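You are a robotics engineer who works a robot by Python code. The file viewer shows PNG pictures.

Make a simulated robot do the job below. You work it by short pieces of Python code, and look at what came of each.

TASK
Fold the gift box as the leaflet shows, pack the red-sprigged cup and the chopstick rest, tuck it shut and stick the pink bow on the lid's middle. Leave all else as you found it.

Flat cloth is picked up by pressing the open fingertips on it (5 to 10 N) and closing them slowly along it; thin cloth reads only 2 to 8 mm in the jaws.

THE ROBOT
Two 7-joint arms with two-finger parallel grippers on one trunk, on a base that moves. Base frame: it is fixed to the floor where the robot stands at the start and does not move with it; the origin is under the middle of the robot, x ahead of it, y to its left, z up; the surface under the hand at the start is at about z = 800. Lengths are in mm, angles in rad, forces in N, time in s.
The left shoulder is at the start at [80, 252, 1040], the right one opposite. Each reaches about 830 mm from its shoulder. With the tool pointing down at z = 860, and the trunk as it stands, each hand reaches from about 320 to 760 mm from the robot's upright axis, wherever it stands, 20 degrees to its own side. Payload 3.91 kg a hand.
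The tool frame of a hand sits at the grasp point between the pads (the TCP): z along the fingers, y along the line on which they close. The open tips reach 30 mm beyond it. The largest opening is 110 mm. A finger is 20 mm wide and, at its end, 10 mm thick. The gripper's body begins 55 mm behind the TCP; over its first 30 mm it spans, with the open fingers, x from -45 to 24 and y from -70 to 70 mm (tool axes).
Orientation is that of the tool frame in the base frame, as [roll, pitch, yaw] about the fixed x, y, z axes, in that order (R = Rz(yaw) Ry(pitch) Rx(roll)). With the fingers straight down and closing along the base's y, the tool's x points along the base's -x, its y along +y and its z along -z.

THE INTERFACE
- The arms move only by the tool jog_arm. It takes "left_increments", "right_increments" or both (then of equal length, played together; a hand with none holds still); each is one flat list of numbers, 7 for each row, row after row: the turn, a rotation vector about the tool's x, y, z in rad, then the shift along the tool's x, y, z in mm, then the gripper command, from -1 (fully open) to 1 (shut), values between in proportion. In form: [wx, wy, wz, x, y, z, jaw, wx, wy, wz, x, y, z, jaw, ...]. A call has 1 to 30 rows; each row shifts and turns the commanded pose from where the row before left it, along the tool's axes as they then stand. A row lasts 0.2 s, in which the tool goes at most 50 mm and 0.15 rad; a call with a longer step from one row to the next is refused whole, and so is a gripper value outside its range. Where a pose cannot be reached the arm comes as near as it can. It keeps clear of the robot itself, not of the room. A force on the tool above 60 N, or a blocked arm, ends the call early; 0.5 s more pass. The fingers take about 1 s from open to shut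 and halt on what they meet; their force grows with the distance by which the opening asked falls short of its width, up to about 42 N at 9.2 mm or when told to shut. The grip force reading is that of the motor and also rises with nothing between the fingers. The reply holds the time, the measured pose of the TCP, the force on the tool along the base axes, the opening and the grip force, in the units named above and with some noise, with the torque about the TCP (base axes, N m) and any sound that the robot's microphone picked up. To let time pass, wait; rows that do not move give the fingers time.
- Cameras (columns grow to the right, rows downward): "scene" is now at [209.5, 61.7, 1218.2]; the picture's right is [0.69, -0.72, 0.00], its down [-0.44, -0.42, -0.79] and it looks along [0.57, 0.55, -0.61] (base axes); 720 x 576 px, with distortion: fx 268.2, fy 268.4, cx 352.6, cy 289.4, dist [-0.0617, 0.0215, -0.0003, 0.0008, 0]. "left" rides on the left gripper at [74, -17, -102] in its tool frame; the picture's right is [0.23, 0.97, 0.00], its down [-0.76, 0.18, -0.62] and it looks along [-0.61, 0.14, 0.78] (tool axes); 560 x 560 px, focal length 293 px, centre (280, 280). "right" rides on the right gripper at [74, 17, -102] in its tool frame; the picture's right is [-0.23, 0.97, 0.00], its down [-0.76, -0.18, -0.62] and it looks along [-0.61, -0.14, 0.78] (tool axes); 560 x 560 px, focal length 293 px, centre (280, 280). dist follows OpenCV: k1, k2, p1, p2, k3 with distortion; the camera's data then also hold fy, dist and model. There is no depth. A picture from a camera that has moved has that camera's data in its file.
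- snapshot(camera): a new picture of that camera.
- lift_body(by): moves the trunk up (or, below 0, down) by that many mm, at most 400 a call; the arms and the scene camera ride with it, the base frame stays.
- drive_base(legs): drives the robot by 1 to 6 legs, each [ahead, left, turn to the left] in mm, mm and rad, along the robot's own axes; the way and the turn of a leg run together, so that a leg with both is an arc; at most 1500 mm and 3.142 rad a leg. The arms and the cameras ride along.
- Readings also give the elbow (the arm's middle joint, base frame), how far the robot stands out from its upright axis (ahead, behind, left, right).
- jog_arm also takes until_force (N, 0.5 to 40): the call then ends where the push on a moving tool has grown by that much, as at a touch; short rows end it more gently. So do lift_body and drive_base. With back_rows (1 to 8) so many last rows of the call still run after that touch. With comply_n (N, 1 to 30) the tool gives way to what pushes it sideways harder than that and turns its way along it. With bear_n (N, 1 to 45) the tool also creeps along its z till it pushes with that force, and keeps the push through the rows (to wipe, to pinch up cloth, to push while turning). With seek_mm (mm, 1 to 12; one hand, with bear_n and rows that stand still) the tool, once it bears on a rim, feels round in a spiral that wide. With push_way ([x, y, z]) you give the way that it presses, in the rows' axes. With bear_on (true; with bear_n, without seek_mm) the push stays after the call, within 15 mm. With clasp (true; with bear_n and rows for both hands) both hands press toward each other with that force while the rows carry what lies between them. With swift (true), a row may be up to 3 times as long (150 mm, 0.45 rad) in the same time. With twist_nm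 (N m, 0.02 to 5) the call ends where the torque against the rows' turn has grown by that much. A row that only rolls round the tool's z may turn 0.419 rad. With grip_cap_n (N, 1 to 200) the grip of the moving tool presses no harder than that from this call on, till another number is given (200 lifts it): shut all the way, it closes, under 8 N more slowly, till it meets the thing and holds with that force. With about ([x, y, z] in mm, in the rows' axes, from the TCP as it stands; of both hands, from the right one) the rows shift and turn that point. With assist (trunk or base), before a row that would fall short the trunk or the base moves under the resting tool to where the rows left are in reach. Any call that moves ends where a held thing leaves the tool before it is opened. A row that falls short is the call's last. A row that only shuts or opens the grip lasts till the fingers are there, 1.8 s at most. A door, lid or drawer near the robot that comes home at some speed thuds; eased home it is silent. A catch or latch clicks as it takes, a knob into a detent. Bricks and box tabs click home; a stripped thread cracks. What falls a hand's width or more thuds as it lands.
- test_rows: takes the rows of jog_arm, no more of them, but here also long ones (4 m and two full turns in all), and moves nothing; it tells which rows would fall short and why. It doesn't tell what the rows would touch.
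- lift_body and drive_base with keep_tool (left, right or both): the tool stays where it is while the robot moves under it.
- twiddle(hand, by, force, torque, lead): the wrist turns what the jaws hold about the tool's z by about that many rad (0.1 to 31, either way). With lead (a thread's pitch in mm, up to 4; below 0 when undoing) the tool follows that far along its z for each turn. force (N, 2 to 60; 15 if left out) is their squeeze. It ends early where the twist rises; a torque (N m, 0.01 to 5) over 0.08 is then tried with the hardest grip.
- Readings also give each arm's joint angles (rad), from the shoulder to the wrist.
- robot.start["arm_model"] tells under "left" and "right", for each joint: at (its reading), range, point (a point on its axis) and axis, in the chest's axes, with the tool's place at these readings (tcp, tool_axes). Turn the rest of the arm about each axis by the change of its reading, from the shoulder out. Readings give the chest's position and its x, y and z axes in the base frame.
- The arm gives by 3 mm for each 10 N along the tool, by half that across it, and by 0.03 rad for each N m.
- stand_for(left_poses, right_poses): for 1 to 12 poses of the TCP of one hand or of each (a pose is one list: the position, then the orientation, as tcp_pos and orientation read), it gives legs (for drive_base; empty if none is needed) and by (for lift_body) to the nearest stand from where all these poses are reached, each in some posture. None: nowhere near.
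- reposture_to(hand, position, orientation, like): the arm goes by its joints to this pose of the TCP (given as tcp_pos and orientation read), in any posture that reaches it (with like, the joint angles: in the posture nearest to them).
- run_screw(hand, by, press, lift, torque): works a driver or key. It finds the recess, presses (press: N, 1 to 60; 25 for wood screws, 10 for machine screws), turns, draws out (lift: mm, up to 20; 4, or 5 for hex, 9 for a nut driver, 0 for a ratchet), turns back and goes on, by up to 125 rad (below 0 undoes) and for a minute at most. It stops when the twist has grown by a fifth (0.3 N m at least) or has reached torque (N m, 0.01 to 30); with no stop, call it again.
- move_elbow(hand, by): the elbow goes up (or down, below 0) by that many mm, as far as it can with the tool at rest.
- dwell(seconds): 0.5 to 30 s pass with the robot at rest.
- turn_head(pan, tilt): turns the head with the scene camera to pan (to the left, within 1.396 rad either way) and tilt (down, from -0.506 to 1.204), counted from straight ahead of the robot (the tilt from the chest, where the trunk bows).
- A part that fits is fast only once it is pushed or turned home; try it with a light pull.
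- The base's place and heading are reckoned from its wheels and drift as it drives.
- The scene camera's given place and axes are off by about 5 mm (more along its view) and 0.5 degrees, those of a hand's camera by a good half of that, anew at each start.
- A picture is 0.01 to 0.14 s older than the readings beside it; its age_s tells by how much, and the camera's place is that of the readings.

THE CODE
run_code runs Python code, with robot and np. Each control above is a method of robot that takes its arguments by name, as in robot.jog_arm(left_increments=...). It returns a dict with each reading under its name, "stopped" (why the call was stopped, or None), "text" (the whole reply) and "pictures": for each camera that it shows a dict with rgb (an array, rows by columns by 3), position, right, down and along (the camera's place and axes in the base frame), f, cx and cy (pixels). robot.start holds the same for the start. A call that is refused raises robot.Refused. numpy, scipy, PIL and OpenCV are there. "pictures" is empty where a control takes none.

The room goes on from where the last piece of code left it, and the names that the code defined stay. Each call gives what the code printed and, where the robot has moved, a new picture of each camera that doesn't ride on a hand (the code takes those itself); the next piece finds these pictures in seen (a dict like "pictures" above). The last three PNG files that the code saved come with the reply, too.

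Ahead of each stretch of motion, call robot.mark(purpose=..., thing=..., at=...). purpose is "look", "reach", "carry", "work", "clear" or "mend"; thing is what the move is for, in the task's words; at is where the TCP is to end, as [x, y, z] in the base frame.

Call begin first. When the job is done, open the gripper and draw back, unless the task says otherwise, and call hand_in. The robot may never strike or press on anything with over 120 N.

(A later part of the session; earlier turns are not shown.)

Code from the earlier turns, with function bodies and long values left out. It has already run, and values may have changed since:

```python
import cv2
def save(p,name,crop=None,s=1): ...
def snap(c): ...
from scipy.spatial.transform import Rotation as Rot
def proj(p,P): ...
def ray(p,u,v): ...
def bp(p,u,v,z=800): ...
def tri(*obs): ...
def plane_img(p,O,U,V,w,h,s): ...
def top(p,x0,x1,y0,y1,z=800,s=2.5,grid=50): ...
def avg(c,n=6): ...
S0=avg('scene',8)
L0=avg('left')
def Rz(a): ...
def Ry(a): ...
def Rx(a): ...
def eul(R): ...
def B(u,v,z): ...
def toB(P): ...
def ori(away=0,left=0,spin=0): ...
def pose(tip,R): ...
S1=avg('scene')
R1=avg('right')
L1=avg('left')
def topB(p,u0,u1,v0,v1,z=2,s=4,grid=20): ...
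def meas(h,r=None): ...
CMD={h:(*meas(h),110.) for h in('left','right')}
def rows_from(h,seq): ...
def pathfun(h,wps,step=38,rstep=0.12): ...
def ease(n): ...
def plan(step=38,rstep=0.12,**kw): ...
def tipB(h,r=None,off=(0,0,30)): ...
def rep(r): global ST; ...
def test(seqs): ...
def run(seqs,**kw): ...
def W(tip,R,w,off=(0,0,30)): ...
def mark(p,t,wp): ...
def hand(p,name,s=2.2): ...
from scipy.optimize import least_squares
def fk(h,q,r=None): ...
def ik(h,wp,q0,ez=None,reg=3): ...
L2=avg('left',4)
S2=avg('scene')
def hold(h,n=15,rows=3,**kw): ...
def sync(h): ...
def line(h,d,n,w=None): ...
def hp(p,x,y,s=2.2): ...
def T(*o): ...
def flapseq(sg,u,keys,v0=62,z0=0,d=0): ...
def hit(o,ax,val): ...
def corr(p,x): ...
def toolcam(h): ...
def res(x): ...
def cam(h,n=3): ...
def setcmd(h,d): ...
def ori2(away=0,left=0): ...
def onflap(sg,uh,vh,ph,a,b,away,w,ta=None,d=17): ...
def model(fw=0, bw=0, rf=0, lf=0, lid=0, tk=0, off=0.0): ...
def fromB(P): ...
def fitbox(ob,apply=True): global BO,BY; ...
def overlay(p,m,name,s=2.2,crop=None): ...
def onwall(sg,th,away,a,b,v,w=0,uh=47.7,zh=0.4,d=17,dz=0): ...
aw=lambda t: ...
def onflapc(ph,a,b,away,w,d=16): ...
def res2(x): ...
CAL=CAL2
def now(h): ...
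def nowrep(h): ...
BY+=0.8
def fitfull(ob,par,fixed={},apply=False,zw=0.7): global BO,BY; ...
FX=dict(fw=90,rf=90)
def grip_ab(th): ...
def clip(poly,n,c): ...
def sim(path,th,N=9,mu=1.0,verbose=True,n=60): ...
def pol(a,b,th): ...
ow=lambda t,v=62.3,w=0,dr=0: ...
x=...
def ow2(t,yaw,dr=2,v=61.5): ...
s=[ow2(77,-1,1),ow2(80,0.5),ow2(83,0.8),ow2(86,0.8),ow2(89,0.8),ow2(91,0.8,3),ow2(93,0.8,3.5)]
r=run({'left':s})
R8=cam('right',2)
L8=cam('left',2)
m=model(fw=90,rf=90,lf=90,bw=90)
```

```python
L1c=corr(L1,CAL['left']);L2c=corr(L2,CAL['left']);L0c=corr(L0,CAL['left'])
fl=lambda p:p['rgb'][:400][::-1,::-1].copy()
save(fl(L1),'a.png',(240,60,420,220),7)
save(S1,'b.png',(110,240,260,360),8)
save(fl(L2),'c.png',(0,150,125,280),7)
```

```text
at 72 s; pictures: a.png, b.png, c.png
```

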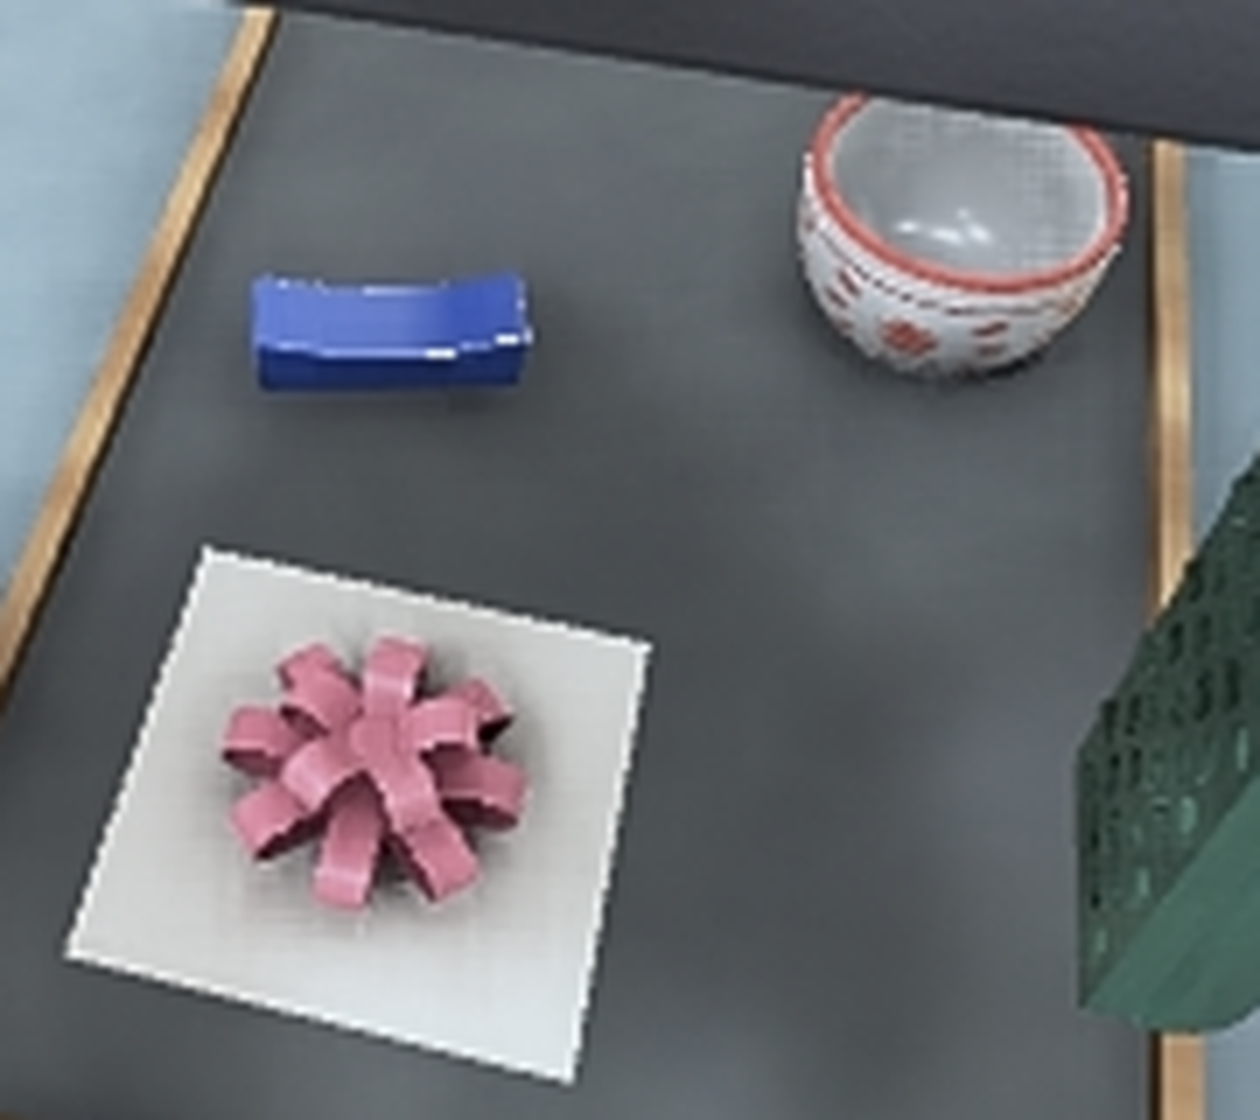

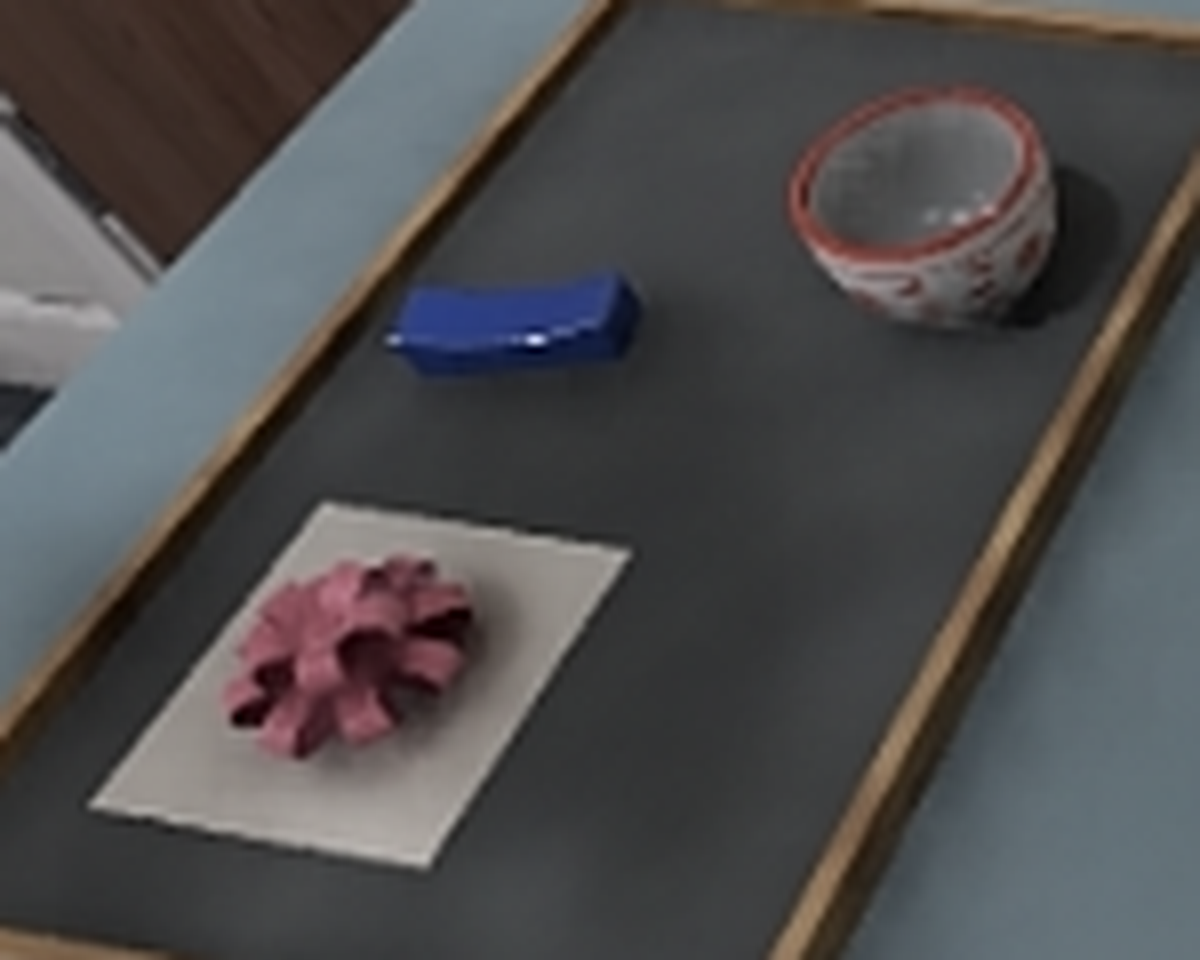

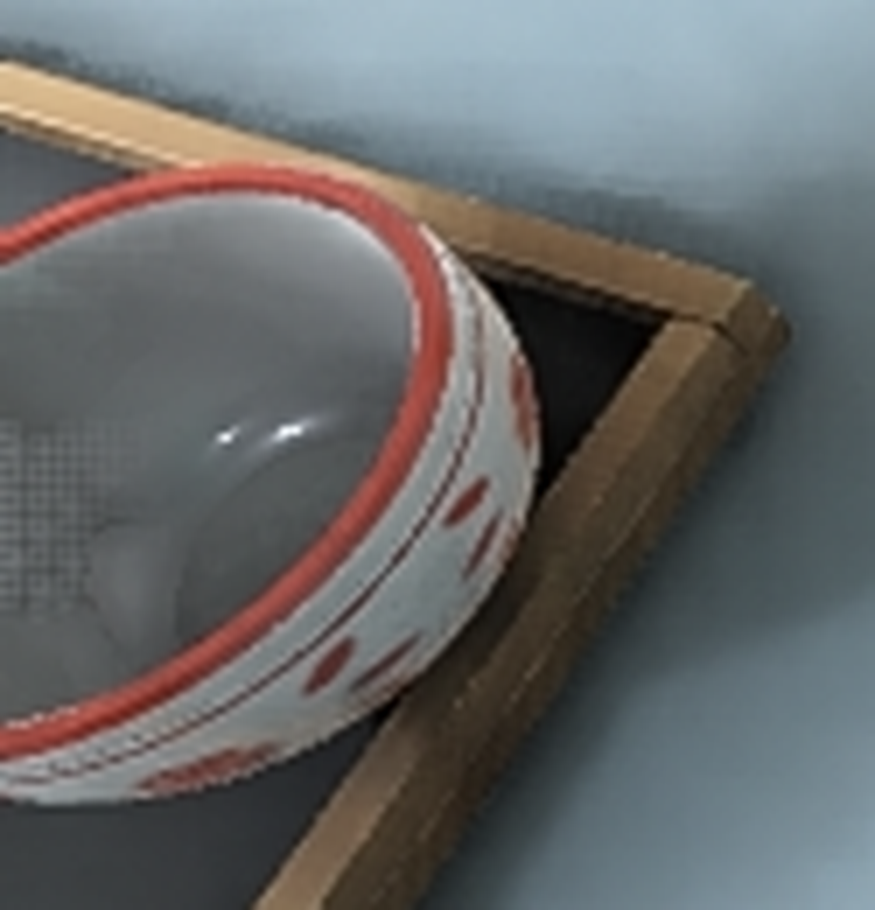

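```python
def hc(p,x,y,x0,y0,s): return (p,559-(x0+x/s-.5),399-(y0+y/s-.5))
def sc(p,x,y,x0,y0,s): return (p,x0+x/s-.5,y0+y/s-.5)
A=lambda x,y:hc(L1c,x,y,240,60,7)
pp=[((573,1083),(431,869),(596,514),(421,305)),((65,957),(87,804),(418,422),(716,325)),((205,546),(324,501),(570,312),(661,524)),((654,645),(634,549),(744,394),(395,509))]
R1c=corr(R1,CAL['right'])
known=[(bp(*hp(R1c,597,671),802),(627,588),(178,550)),(bp(*hp(R1c,1081,529),802),(856,607),(917,853)),(bp(*hp(R1c,359,340),802),(572,457),(76,208))]
def f(x):
    s1=corr(S1,x[:6]);s0=corr(S0,x[:6]);e=[*(x[:3]/5*.5),*(x[3:6]/9*.5)]
    for i,(a,b,c,d) in enumerate(pp):
        X=np.r_[x[7+2*i:9+2*i],x[6]]
        for p,u,v in(A(*a),sc(s1,*b,110,240,8)): e+=list(proj(p,X)-[u,v])
        for p,u,v in(sc(s0,*c,245,235,7),sc(L0c,*d,195,225,5)): e+=list(proj(p,X+[x[15],x[16],0])-[u,v])
    for X,b,c in known:
        p,u,v=sc(s1,*b,0,0,1.8);e+=list(proj(p,X)-[u,v])
        p,u,v=sc(s0,*c,440,250,6);e+=list(.5*(proj(p,X+[x[15],x[16],0])-[u,v]))
    return e+[x[15]/4,x[16]/4]
s=least_squares(f,np.r_[np.zeros(6),804,505,419,495,501,579,514,588,430,0,0]);print(s.x,np.std(s.fun))
CAL['scene']=s.x[:6];ZT=s.x[6];PAP=s.x[7:15].reshape(4,2).mean(0);print(PAP)
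S1c=corr(S1,CAL['scene']);S2c=corr(S2,CAL['scene']);Bs=lambda x,y:sc(S1c,x,y,110,240,8)
for n,a,b in(('rest botNL',(262,390),(420,378)),('rest botNR',(518,385),(622,361)),('topFL',(257,277),(413,287)),('topFR',(521,274),(618,270)),('topNR',(531,340),(600,322)),('bowtop',(381,735),(340,582))):
    print(n,tri(A(*a),Bs(*b)))
def rimpts(p,box):
    x0,y0,x1,y1=box;im=p['rgb'].astype(float);m=(im[...,0]>1.6*im[...,1])&(im[...,0]>70);mm=np.zeros_like(m);mm[y0:y1,x0:x1]=m[y0:y1,x0:x1]
    n,lab,st,_=cv2.connectedComponentsWithStats(mm.astype(np.uint8));k=1+np.argmax(st[1:,4]);v,u=np.nonzero(lab==k);i=np.linspace(0,len(u)-1,min(len(u),80)).astype(int);return np.array([ray(p,a,b) for a,b in zip(u[i],v[i])])
def fitrim(vs,x0):
    def f(x):
        e=[]
        for p,D in vs:
            X=p['position']+D*((x[2]-p['position'][2])/D[:,2])[:,None];e+=list(np.linalg.norm(X[:,:2]-x[:2],axis=1)-x[3])
        return e
    s=least_squares(f,x0,loss='soft_l1');print('rim',s.x,np.std(s.fun),[len(D) for _,D in vs]);return s.x
fitrim([(S1c,rimpts(S1c,(205,248,245,275))),(L1c,rimpts(L1c,(155,297,208,330)))],[700,410,845,30])
CUP=fitrim([(S2c,rimpts(S2c,(230,230,268,255))),(L2c,rimpts(L2c,(490,138,560,230)))],[750,390,845,30])
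print('tray corner',bp(*hc(L2c,750,283,0,150,7),812))
```

```text
[ -5.046   5.469  -0.719   2.755  -2.541  -3.647 810.544 497.42  416.925 486.494 496.328 566.139 507.585 576.69  427.275   0.762   1.286] 0.25120880563199266
[531.686 462.028]
rest botNL (array([602.72 , 511.548, 811.763]), [array([-0.1,  0.3]), array([-0. ,  0.2])])
rest botNR (array([622.389, 467.205, 811.382]), [array([-0. ,  0.1]), array([0. , 0.1])])
topFL (array([618.617, 519.119, 824.687]), [array([-0.1,  0.6]), array([0. , 0.4])])
topFR (array([637.929, 472.993, 825.109]), [array([-0.1,  0.5]), array([0. , 0.4])])
topNR (array([622.718, 466.04 , 825.05 ]), [array([-0.1,  0.4]), array([0. , 0.3])])
bowtop (array([536.295, 462.245, 830.32 ]), [array([-0.8,  4.3]), array([-0.6,  2.8])])
rim [669.724 399.308 847.905  25.891] 1.0833538778382759 [31, 21]
rim [731.281 385.365 845.107  26.98 ] 0.8856413884551687 [7, 80]
tray corner [773.391 366.219 812.   ]
at 72 s; pictures: none, as the robot has not moved
```

```python
def Ww(tipw,R,w,off=(0,0,30)): return (np.array(tipw,float)-R@np.array(off,float),R,float(w))
P,R,_=CMD['left']
p0=(P+Rz(BY)@[0,0,2],R,18.)
mark("clear","gift box",W((-10,64,105),ori(-52),22))
s=[p0,p0,W((12,62,70),ori(-59),18),W((3,62,86),ori(-56),18),W((-8,66,104),ori(-51),22)]
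r=run({'left':s})
setcmd('right',(0,1,-11))
ch=Ww((722,384,890),ori(-14),80)
sq=plan(left=[W((-10,130,125),ori(-38),50),ch],right=[W((-16,-72,105),ori(0,-25,-5),0),W((15,-190,190),ori(-20,0,-90),20)],step=35,rstep=0.14)
test(sq)
mark("reach","red-sprigged cup",Ww((733,386,824),ori(-14),80))
r=run(sq);nowrep('left');nowrep('right')
L9=cam('left',3);hand(L9,'l.png');S3=cam('scene',4);save(S3,'s.png',(330,160,470,320),6)
```

```text
left tip [ -9.   64.3 101. ] err [-1.  -1.7 -3.1] rerr [ 0.2 -0.1 -0.2] F [-0.1  0.   0.2] T [ 0.01 -0.02 -0.01] w 21.8 g 0.1
right tip [-18.3 -64.9  78.1] err [ 0.2 -2.5  0.9] rerr [0.1 0.2 0. ] F [-3.2 -3.4 18.8] T [0.17 0.22 0.08] w 0.2 g 0.1
t 73.4 stopped: None ["left joints allow a turn about the tool's z of: [5.236, -2.618]"] chest [247.7, 24.7, 1051.7]
every row is in reach
left tip [ 24.3 278.9  89.4] err [-4.3 -2.7 -0.6] rerr [ 0.2 -0.   0.2] F [ 0.4  0.4 -0.2] T [0.01 0.03 0.04] w 78.8 g 0.0
right tip [  13.1 -188.2  192.4] err [-1.8  2.1  2.4] rerr [-0.6  0.1 -0.2] F [ 0.2 -0.1 -0.1] T [ 0.02 -0.01  0.03] w 21.1 g 0.1
t 77.5 stopped: None ["left joints allow a turn about the tool's z of: [3.84, -1.92]", "right joints allow a turn about the tool's z of: [3.665, -2.269]"] chest [248.5, 26.1, 1051.3]
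left now tip [ 25.9 280.2  89.1] err [-2.7 -1.3 -0.9] rerr [ 0.1 -0.1  0.2]
right now tip [  14.2 -189.3  191.4] err [-0.7  1.   1.5] rerr [-0.6  0.1 -0.1]
at 77 s; pictures: scene, l.png, s.png
```

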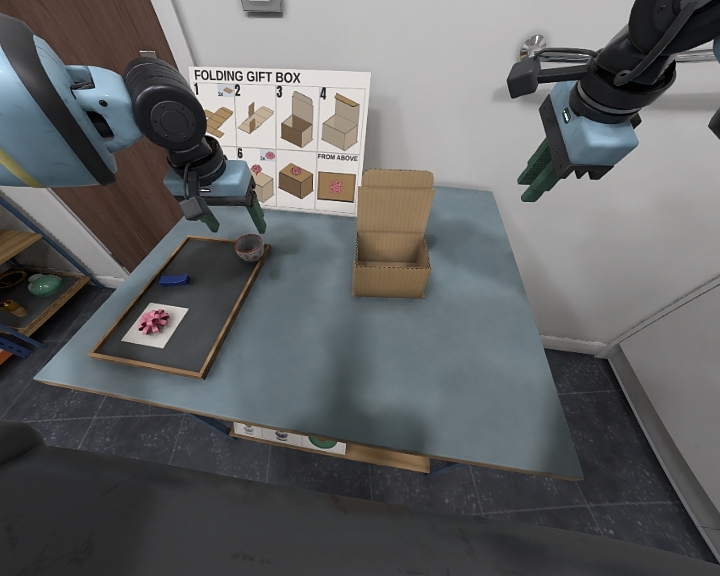

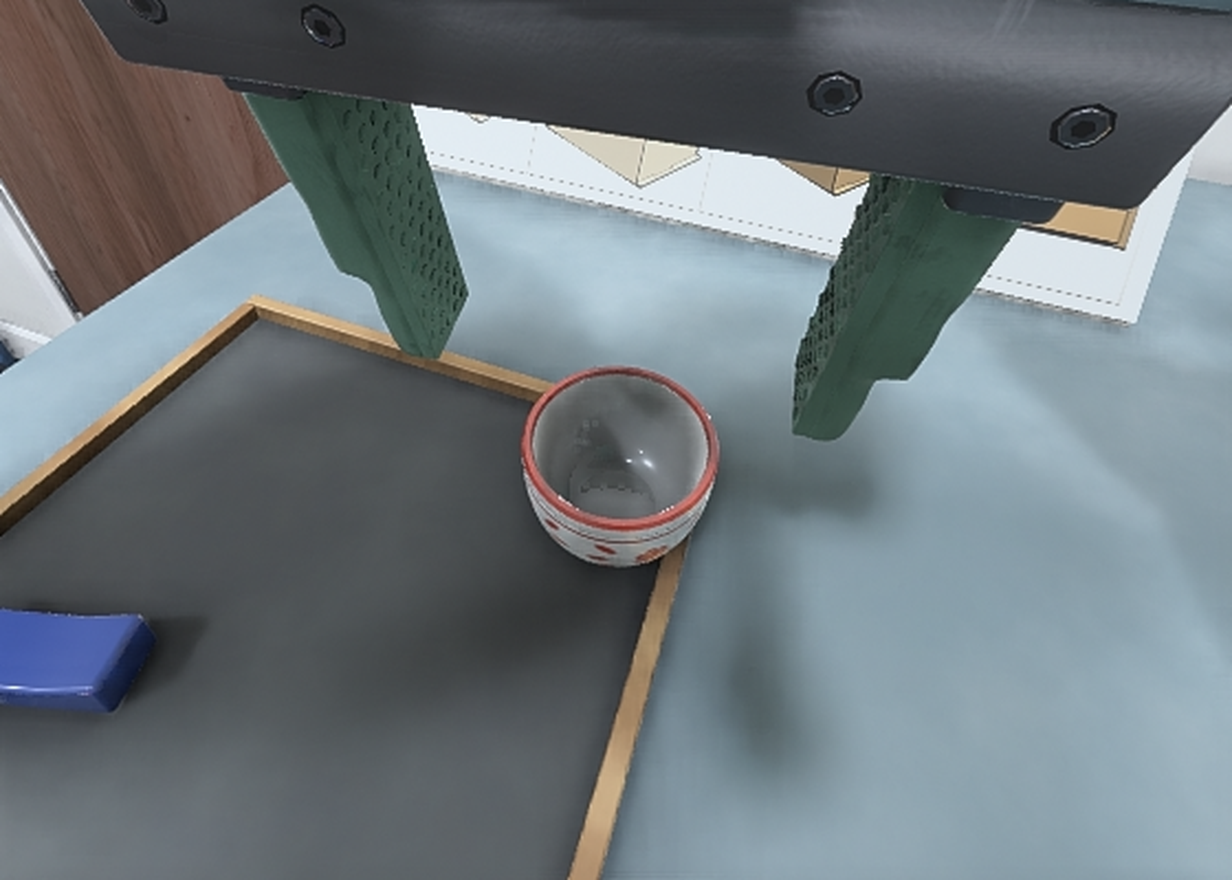

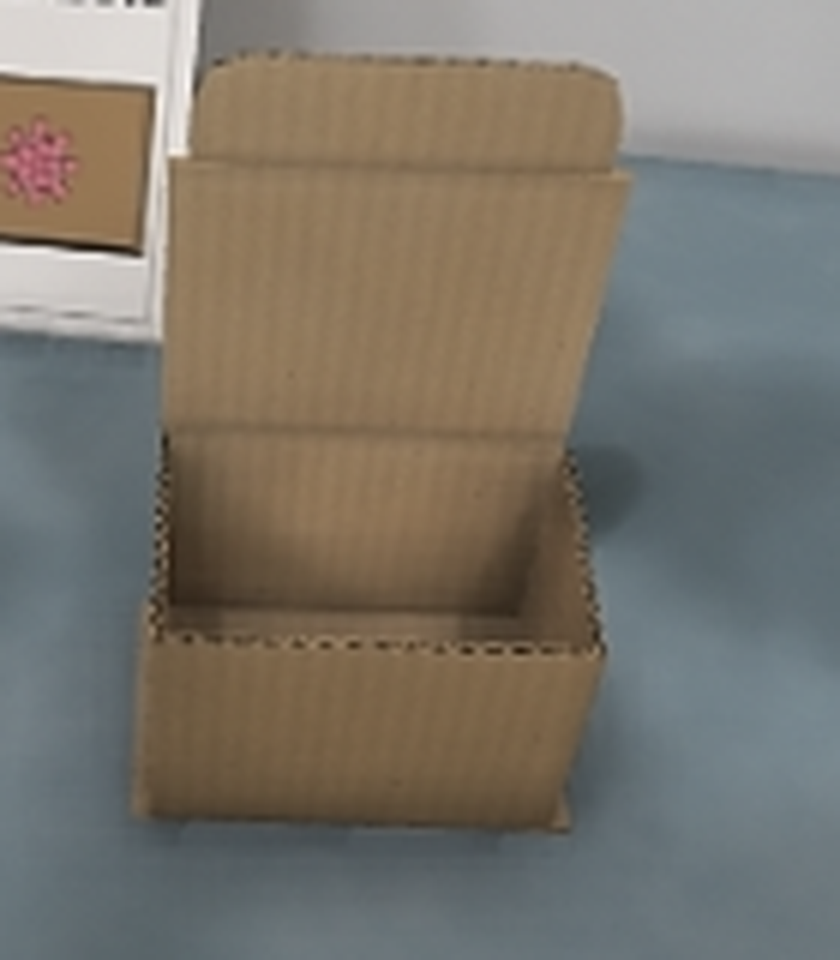

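```python
CUP=fitrim([(L9,rimpts(L9,(230,155,326,238))),(L2c,rimpts(L2c,(490,138,560,230)))],[750,390,845,30]);print(toB(CUP[:3]))
print('rest botNR',tri(A(518,385),hp(L9,112,713)),'topFR',tri(A(521,274),hp(L9,141,614)),'topNR',tri(A(531,340),hp(L9,97,689)))
print('trayFL',tri(hp(L9,250,296),sc(S1c,336,425,0,0,1.8)))
m=model(fw=90,rf=90,lf=90,bw=90);overlay(S3,m,'s.png',6,(330,160,470,320))
```

```text
rim [730.505 384.476 846.161  27.284] 0.8556434208861934 [80, 80]
[ 36.985 279.893  46.161]
rest botNR (array([623.655, 467.459, 809.55 ]), [array([-0., -0.]), array([0., 0.])]) topFR (array([640.057, 473.571, 822.048]), [array([0. , 0.2]), array([-0.1, -0.4])]) topNR (array([624.901, 466.583, 821.93 ]), [array([0. , 0.1]), array([-0.1, -0.4])])
trayFL (array([741.255, 561.527, 816.839]), [array([1.5, 0.9]), array([0.7, 0.3])])
at 77 s; pictures: s.png
```

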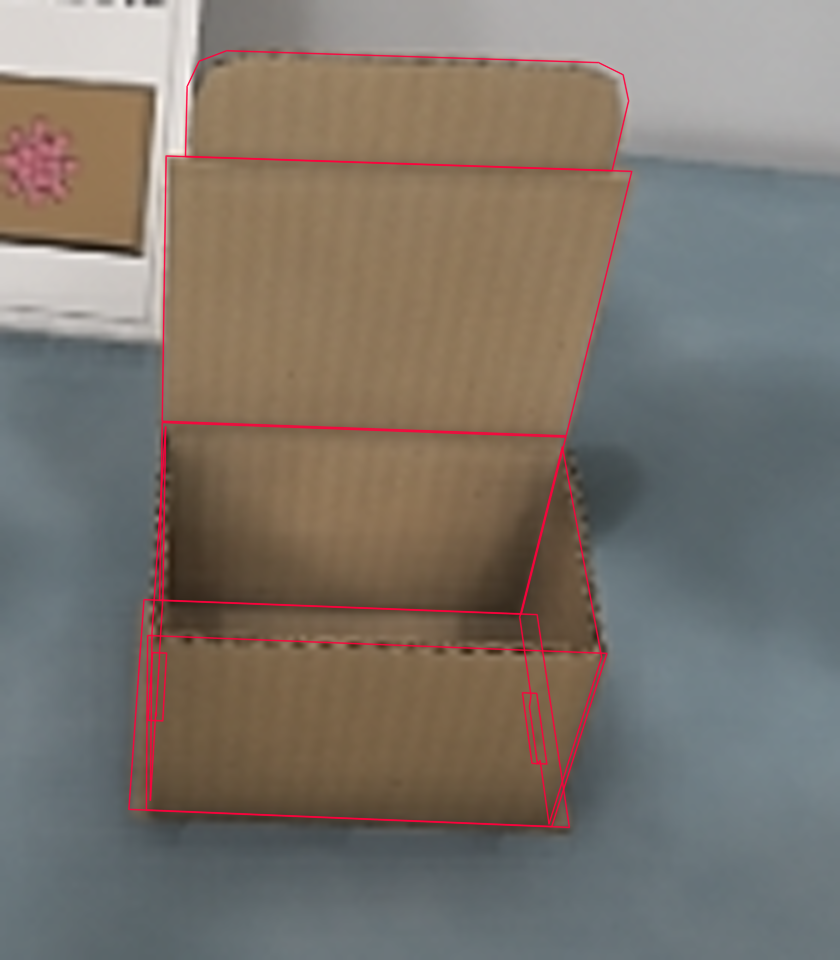

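```python
def resync(h,k=0.6):
    P,R=now(h);P0,R0_,w=CMD[h];CMD[h]=(P0+k*(P-P0),R,w)
resync('left')
cg=W((41,280,24),ori(-14),76)
mark("reach","red-sprigged cup",cg)
r=run(plan(left=[cg],step=22));nowrep('left')
r=run({'left':[(cg[0],cg[1],0.)]},grip_cap_n=14);nowrep('left')
hand(snap('left'),'l.png',1.6)
```

```text
left tip [ 41.4 279.4  23.4] err [ 0.4 -0.6 -0.6] rerr [ 0.1  0.1 -0.3] F [-0.1  0.6 -0.1] T [-0.02 -0.    0.01] w 75.8 g 0.0
right tip [  13.3 -188.   192.4] err [-1.7  2.3  2.4] rerr [-0.6  0.1 -0.1] F [ 0.3  0.8 -0.1] T [ 0.01 -0.02  0.  ] w 21.1 g 0.0
t 78.9 stopped: None ["left joints allow a turn about the tool's z of: [3.84, -1.92]"] chest [249.4, 26.1, 1052.2]
left now tip [ 42.5 280.7  23. ] err [ 1.5  0.7 -1. ] rerr [ 0.1  0.1 -0.2]
left tip [ 41.5 279.3  23.6] err [ 0.5 -0.7 -0.4] rerr [ 0.2  0.  -0.3] F [0.7 0.7 0. ] T [-0.02 -0.01 -0.03] w 53.9 g 11.8
right tip [  13.1 -188.3  192.4] err [-1.8  2.   2.4] rerr [-0.6  0.1 -0.2] F [-0.1  0.3 -0.7] T [0.05 0.02 0.03] w 21.1 g 0.1
t 80.7 stopped: None ['left_mean force: [0.05, 0.07, 0.25]', 'right_mean force: [0.02, -0.1, 0.01]', "left joints allow a turn about the tool's z of: [3.84, -1.92]"] chest [249.3, 25.9, 1052.2]
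left now tip [ 42.6 280.7  23.2] err [ 1.6  0.7 -0.8] rerr [ 0.1 -0.  -0.2]
at 81 s; pictures: scene, l.png
```

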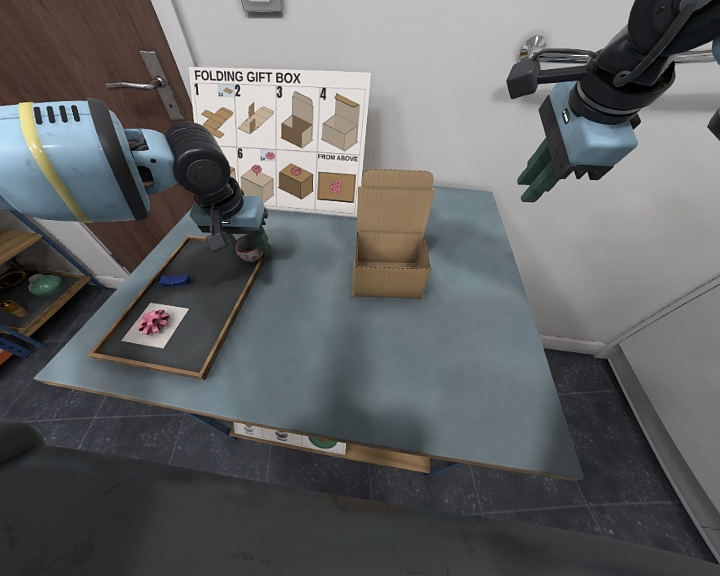

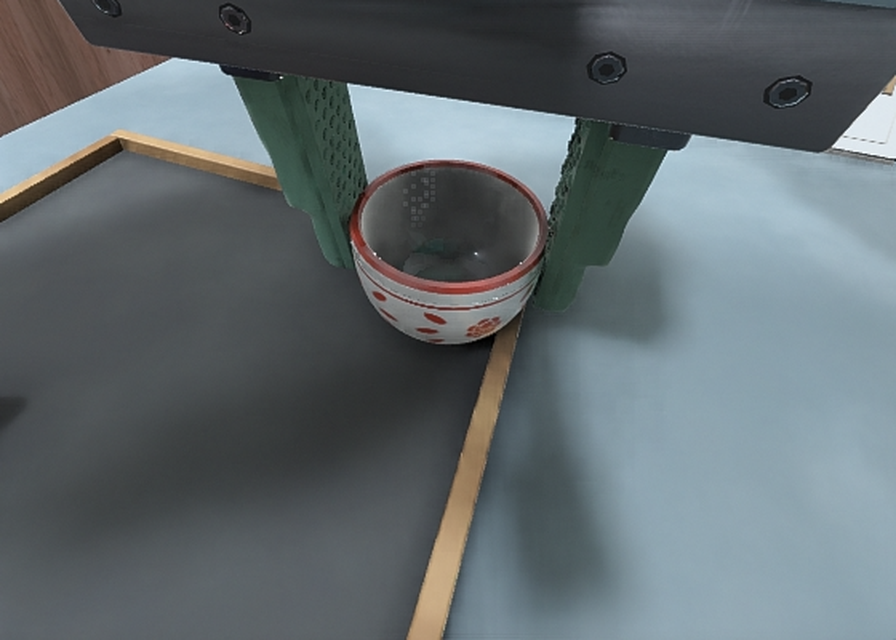

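```python
R14=ori(-14)
mark("carry","red-sprigged cup",W((16,0,17.5),R14,0))
sq=plan(left=[W((39,279,55),R14,0),W((15,200,108),R14,0),W((6,90,116),R14,0),W((8,12,113),R14,0),W((10,0,100),R14,0)],step=34)
test(sq);r=run(sq);nowrep('left')
L9=cam('left',2);overlay(L9,m,'l.png')
```

```text
every row is in reach
left tip [ 9.5  1.8 98. ] err [-0.5  1.7 -2. ] rerr [ 0.2  0.1 -0.3] F [ 0.5 -0.2  0.1] T [ 0.02  0.   -0.01] w 53.8 g 11.4
right tip [  13.4 -188.   192.3] err [-1.5  2.4  2.3] rerr [-0.6  0.1 -0.2] F [ 0.1 -0.1 -0.2] T [-0.    0.03 -0.01] w 21.1 g 0.0
t 83.5 stopped: None ["left joints allow a turn about the tool's z of: [4.189, -1.745]"] chest [249.5, 25.9, 1052.2]
left now tip [10.5  1.  98.4] err [ 0.6  1.  -1.6] rerr [ 0.2  0.1 -0.4]
at 84 s; pictures: scene, l.png
```

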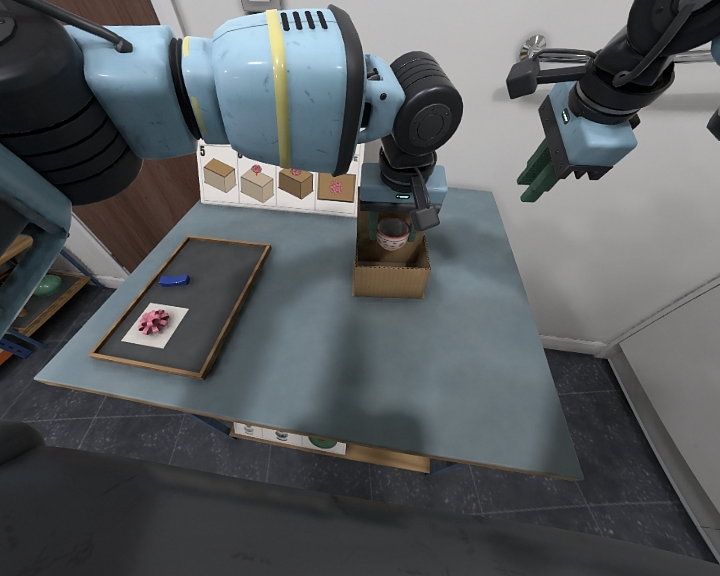

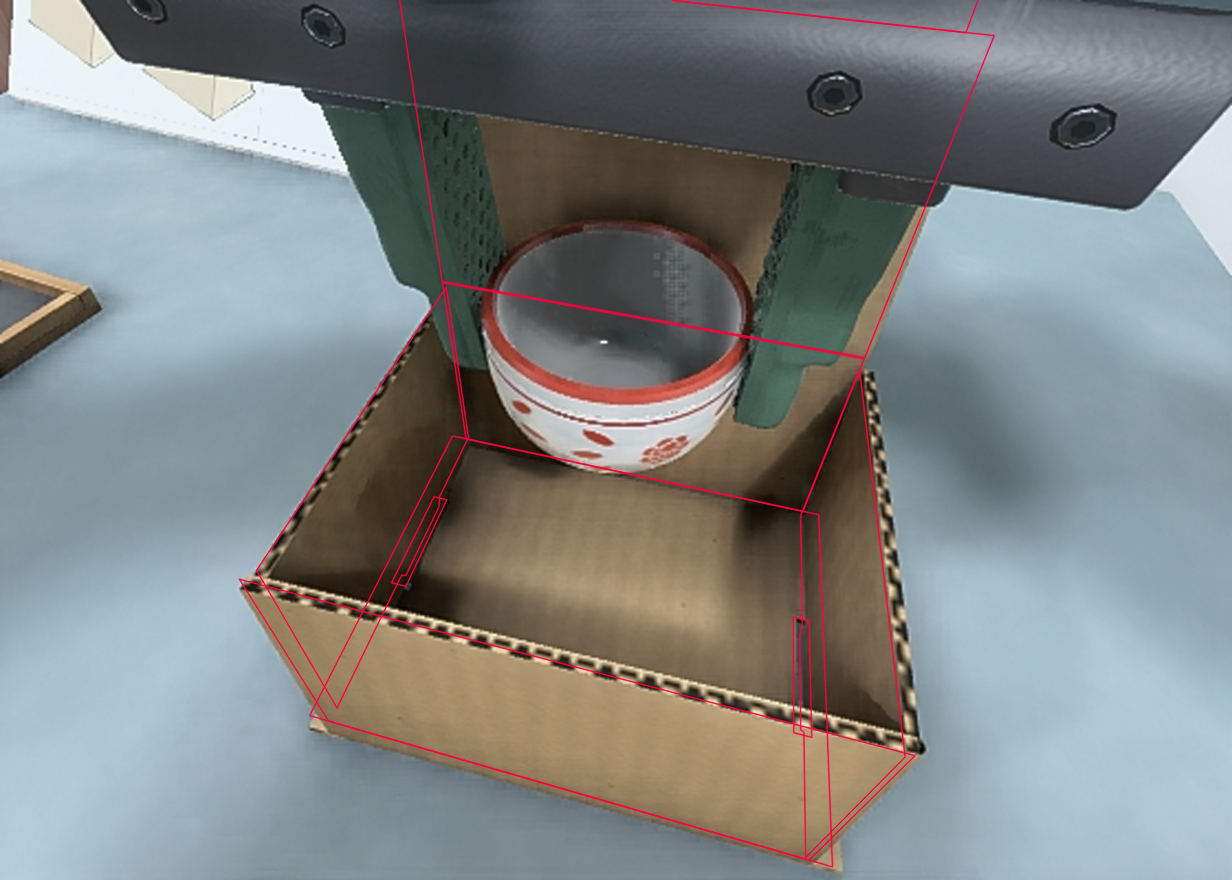

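```python
fitfull([(hp(L9,241,586),'fwall',2),(hp(L9,923,748),'fwall',1),(hp(L9,869,374),'fflap',6),(hp(L9,466,444),'bwall',0),(hp(L9,805,511),'bwall',3),(hp(L9,263,577),'bflap',6)],dict(rf=90),dict(fw=90,bw=90,lf=90),apply=True)
R14=ori(-14)
r=run(plan(left=[W((15,-0.5,60),R14,0),W((16,-0.5,24),R14,0)],step=22))
r=run({'left':line('left',(0,0,-11),7)},until_force=2);nowrep('left')
hand(snap('left'),'l.png',1.6)
```

```text
fit [ 0.196 -0.89  -0.598  0.859] {'rf': np.float64(88.3)} res [-1.9 -0.2  0.2 -1.5 -0.2  1.9  0.   1.1  0.9  0.7  0.5 -0.1 -0.4]
left tip [13.4 -3.  24.2] err [-2.5 -2.5  0.2] rerr [ 0.1  0.2 -0.4] F [ 0.7 -0.5  0.3] T [-0.   -0.01  0.01] w 53.8 g 11.3
right tip [  10.3 -187.1  192.2] err [-1.6  2.5  2.2] rerr [-0.6  0.1 -0.2] F [0.3 0.7 0.4] T [ 0.01  0.01 -0.02] w 21.1 g 0.1
t 85.1 stopped: None ["left joints allow a turn about the tool's z of: [4.363, -1.571]"] chest [249.2, 25.5, 1051.9]
left tip [15.  -1.8 19.3] err [-1.  -1.3  6.3] rerr [ 0.1  0.1 -0.4] F [ 0.3  0.7 -0.7] T [ 0.01 -0.03  0.01] w 53.8 g 11.2
right tip [  10.3 -187.2  192.2] err [-1.6  2.4  2.2] rerr [-0.6  0.1 -0.2] F [-0.4 -0.3  0.6] T [0.01 0.02 0.  ] w 21.1 g 0.1
t 86.6 stopped: stopped in row 5 (left hand): the force on the tool changed by as much as was asked; the commanded pose now lies on the row's line, as far along as the tool got ["left joints allow a turn about the tool's z of: [4.363, -1.571]", "stopped in row 5 (left hand): the force on the tool changed by as much as was asked; the commanded pose now lies on the row's line, as far along as the tool got"] chest [249.1, 25.5, 1051.9]
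left now tip [15.5 -1.4 18.7] err [ 0.4  0.3 -0.6] rerr [-0. -0.  0.]
at 87 s; pictures: scene, l.png
```

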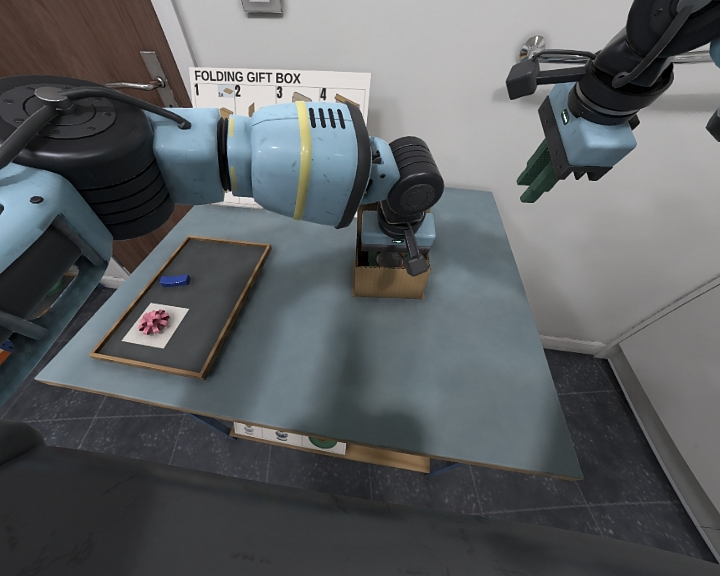

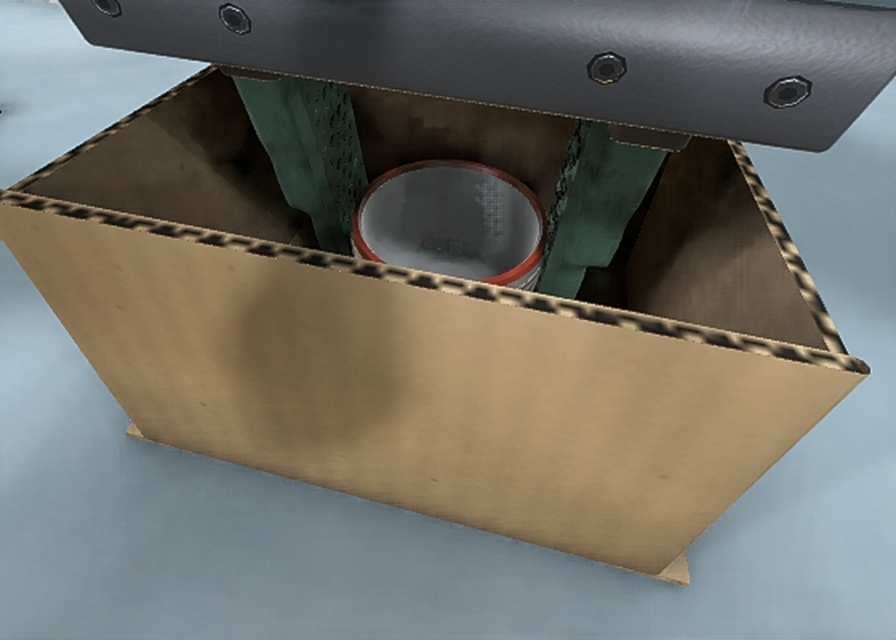

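```python
P,R,_=CMD['left'];p0=(P+Rz(BY)@[0,0,-1],R,64.)
mark("clear","red-sprigged cup",W((4,0,100),R14,64))
r=run({'left':[p0,p0]})
RR=ori(3,0,23.5-BY)
rh_=Ww((621,492,862),RR,68)
sq=plan(left=[W((12,-1,55),R14,64),W((2,4,102),R14,64),W((-15,110,118),ori(-9,0,3),66),Ww((640,450,895),RR,68),rh_],step=36)
test(sq)
mark("reach","chopstick rest",Ww((622,493,811),RR,68))
r=run(sq);nowrep('left')
L10=cam('left',3);hand(L10,'l.png')
```

```text
left tip [12.8 -1.6 17.5] err [-2.2  0.2 -0.8] rerr [0. 0. 0.] F [-0.4 -0.5  0. ] T [-0.02  0.01  0.01] w 63.8 g 0.1
right tip [  10.3 -187.2  192.2] err [-1.6  2.4  2.2] rerr [-0.6  0.1 -0.2] F [ 0.2  0.  -0.7] T [-0.02  0.04  0.02] w 21.1 g 0.2
t 87.0 stopped: None ["left joints allow a turn about the tool's z of: [4.363, -1.571]"] chest [249.2, 25.5, 1051.9]
every row is in reach
left tip [-38.5 413.5  61.4] err [-0.9  1.6 -0.6] rerr [-0.2 -0.1  0.2] F [-0.  -0.1  0.1] T [ 0.03 -0.03 -0.02] w 66.9 g 0.0
right tip [  10.3 -187.1  192.3] err [-1.6  2.5  2.3] rerr [-0.6  0.1 -0.2] F [0.7 0.3 0.9] T [ 0.    0.   -0.04] w 21.1 g 0.0
t 90.7 stopped: None ["left joints allow a turn about the tool's z of: [3.84, -2.094]"] chest [248.4, 25.6, 1052.3]
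left now tip [-36.2 415.   61.1] err [ 1.4  3.  -0.9] rerr [-0.1 -0.1  0.2]
at 91 s; pictures: scene, l.png
```

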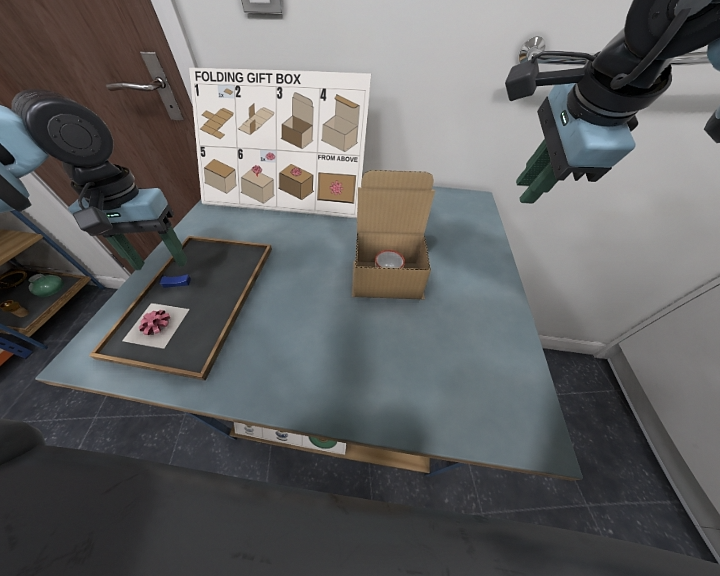

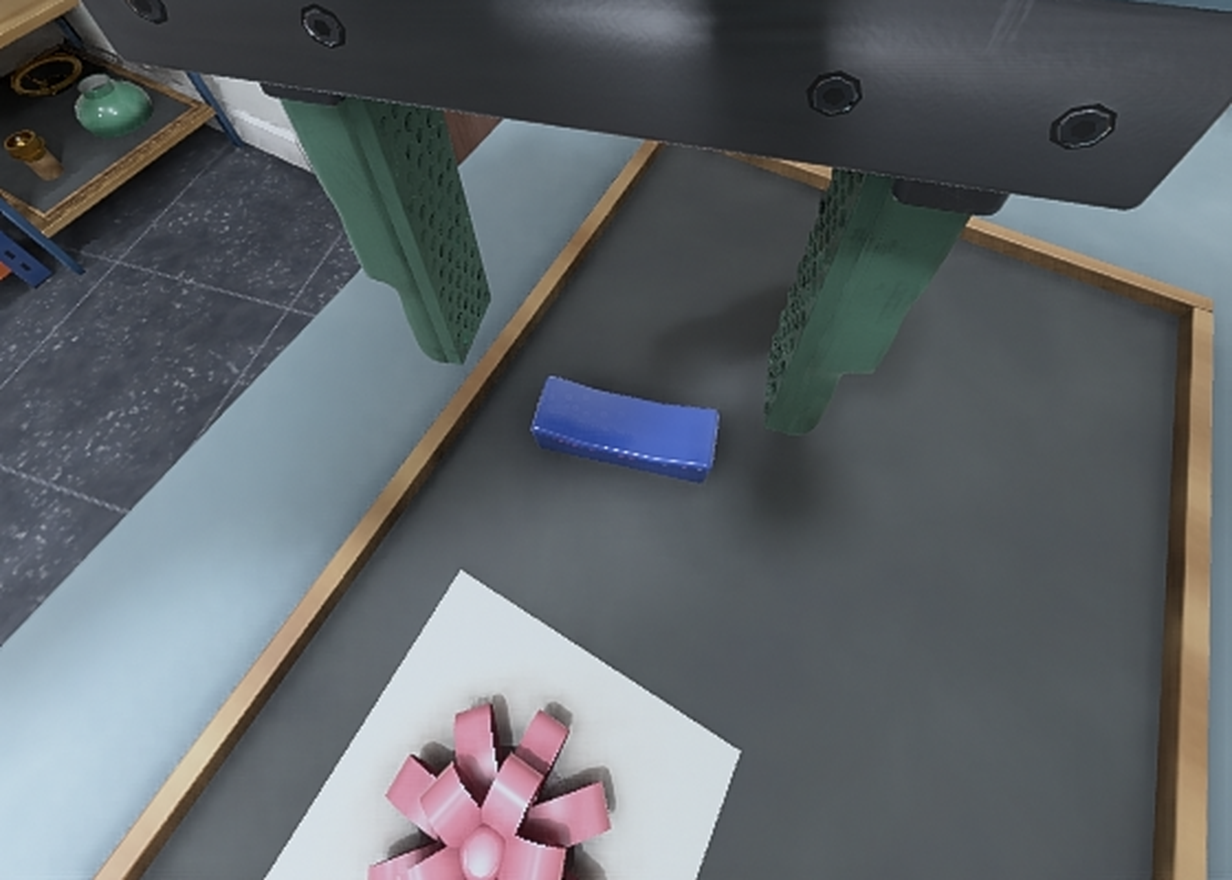

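```python
print('botNR',tri(hp(L10,702,484),hp(L9,112,713)),'topFR',tri(hp(L10,718,410),hp(L9,141,614)))
print('paper',tri(hp(L10,461,570),A(205,546)),tri(hp(L10,742,750),A(654,645)),'bowtop',tri(hp(L10,481,853),A(381,735)))
C4=np.array([bp(*hp(L10,*q),821.5) for q in((549,376),(718,410),(713,468),(531,428))]);RC=C4.mean(0)
d=(C4[0]-C4[1]+C4[3]-C4[2])/2;yaw=np.degrees(np.arctan2(-d[0],d[1]));print(C4,RC,yaw,np.linalg.norm(d))
print('rim inner',bp(*hp(L10,495,372),817),bp(*hp(L10,440,447),817))
```

```text
botNR (array([711.191, 488.026, 421.227]), [array([  2. , -21.2]), array([-9.1, 25.9])]) topFR (array([761.342, 507.633, 461.988]), [array([  1.9, -19.6]), array([-6.6, 22.1])])
paper (array([567.712, 508.474, 807.898]), [array([-0.6, -0.5]), array([0.3, 0.2])]) (array([579.329, 428.264, 805.745]), [array([-1.5, -0.7]), array([0.6, 0. ])]) bowtop (array([533.473, 463.03 , 825.555]), [array([-2.1, -1.7]), array([0.9, 0.3])])
[[621.122 521.177 821.5  ]
 [641.351 475.277 821.5  ]
 [626.321 467.714 821.5  ]
 [605.798 514.909 821.5  ]] [623.648 494.769 821.5  ] 23.641244041211092 50.811364592240054
rim inner [613.829 537.25  817.   ] [587.209 533.841 817.   ]
at 91 s; pictures: none, as the robot has not moved
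```

```python
resync('left',0.7)
rg=Ww((624.2,492.6,811.5),RR,60)
r=run(plan(left=[Ww((624,492.6,835),RR,60),rg],step=18));nowrep('left')
hand(snap('left'),'a.png',1.6)
r=run({'left':[(rg[0]+[-0.6,1.4,0],rg[1],0.)]},grip_cap_n=12);nowrep('left')
hand(snap('left'),'l.png',1.6)
```

```text
left tip [-36.6 410.4  12.4] err [-2.3 -1.3  0.9] rerr [-0.2 -0.2 -0.3] F [-0.1  0.8  0.4] T [-0.01 -0.01 -0.02] w 60.2 g 0.0
right tip [  10.3 -187.2  192.3] err [-1.6  2.4  2.3] rerr [-0.6  0.1 -0.2] F [-0.1 -0.4 -0.5] T [ 0.01  0.02 -0.03] w 21.1 g 0.0
t 92.1 stopped: None ["left joints allow a turn about the tool's z of: [3.84, -2.094]"] chest [248.3, 25.6, 1052.3]
left now tip [-34.6 411.5  12. ] err [-0.4 -0.3  0.5] rerr [-0.1 -0.1 -0.3]
left tip [-36.9 411.3  11.3] err [-2.5 -1.9 -0.2] rerr [-0.2 -0.2 -0. ] F [ 0.1 -0.1 -0.5] T [ 0.01 -0.   -0.04] w 51.0 g 9.9
right tip [  10.3 -187.2  192.2] err [-1.6  2.4  2.2] rerr [-0.6  0.1 -0.2] F [-0.4  0.   1.3] T [ 0.   -0.03  0.  ] w 21.1 g 0.1
t 93.0 stopped: None ["left joints allow a turn about the tool's z of: [3.84, -2.094]"] chest [248.4, 25.6, 1052.2]
left now tip [-35.2 413.   11.1] err [-0.7 -0.2 -0.4] rerr [-0.1 -0.1 -0.2]
at 93 s; pictures: scene, a.png, l.png
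```

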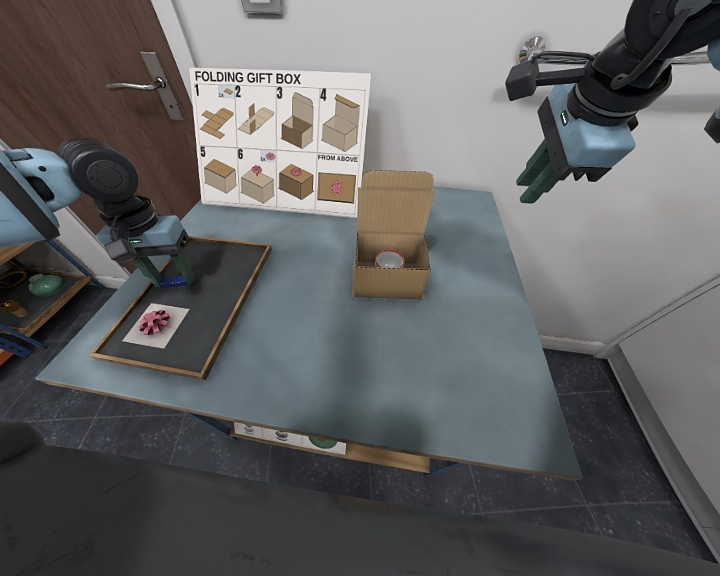

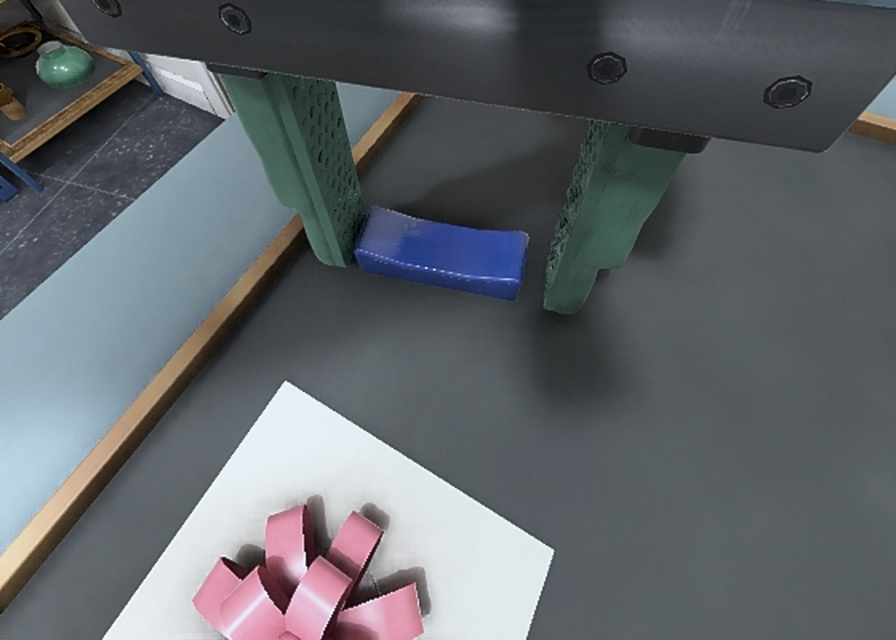

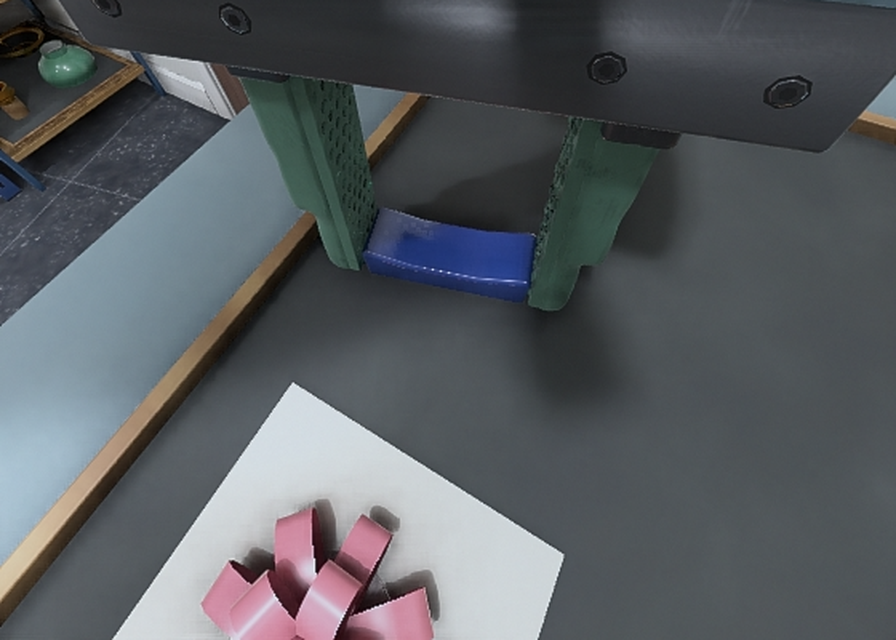

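```python
L11=cam('left',1)
R3=ori(3)
mark("carry","chopstick rest",W((-31,0,6),R3,0))
sq=plan(left=[Ww((625,490,845),RR,0),W((-34,290,95),ori(3,0,6),0),W((-32,110,108),R3,0),W((-31,14,104),R3,0),W((-31,0,92),R3,0)],step=36)
test(sq);r=run(sq);nowrep('left')
L12=cam('left',3);overlay(L12,m,'l.png')
```

```text
every row is in reach
left tip [-37.6  -1.2  92.6] err [-6.8 -1.3  0.6] rerr [ 0.1 -0.3  0.1] F [ 0.1  0.6 -0.1] T [-0.04  0.02  0.  ] w 50.7 g 9.2
right tip [  10.3 -187.2  192.4] err [-1.6  2.4  2.4] rerr [-0.6  0.1 -0.2] F [-0.1 -0.5 -0.1] T [0.01 0.03 0.05] w 21.1 g 0.1
t 96.5 stopped: None ["left joints allow a turn about the tool's z of: [4.189, -2.094]"] chest [248.9, 25.9, 1051.7]
left now tip [-35.2  -0.5  91.8] err [-4.3 -0.5 -0.2] rerr [ 0.2 -0.2  0.2]
at 96 s; pictures: scene, l.png
```

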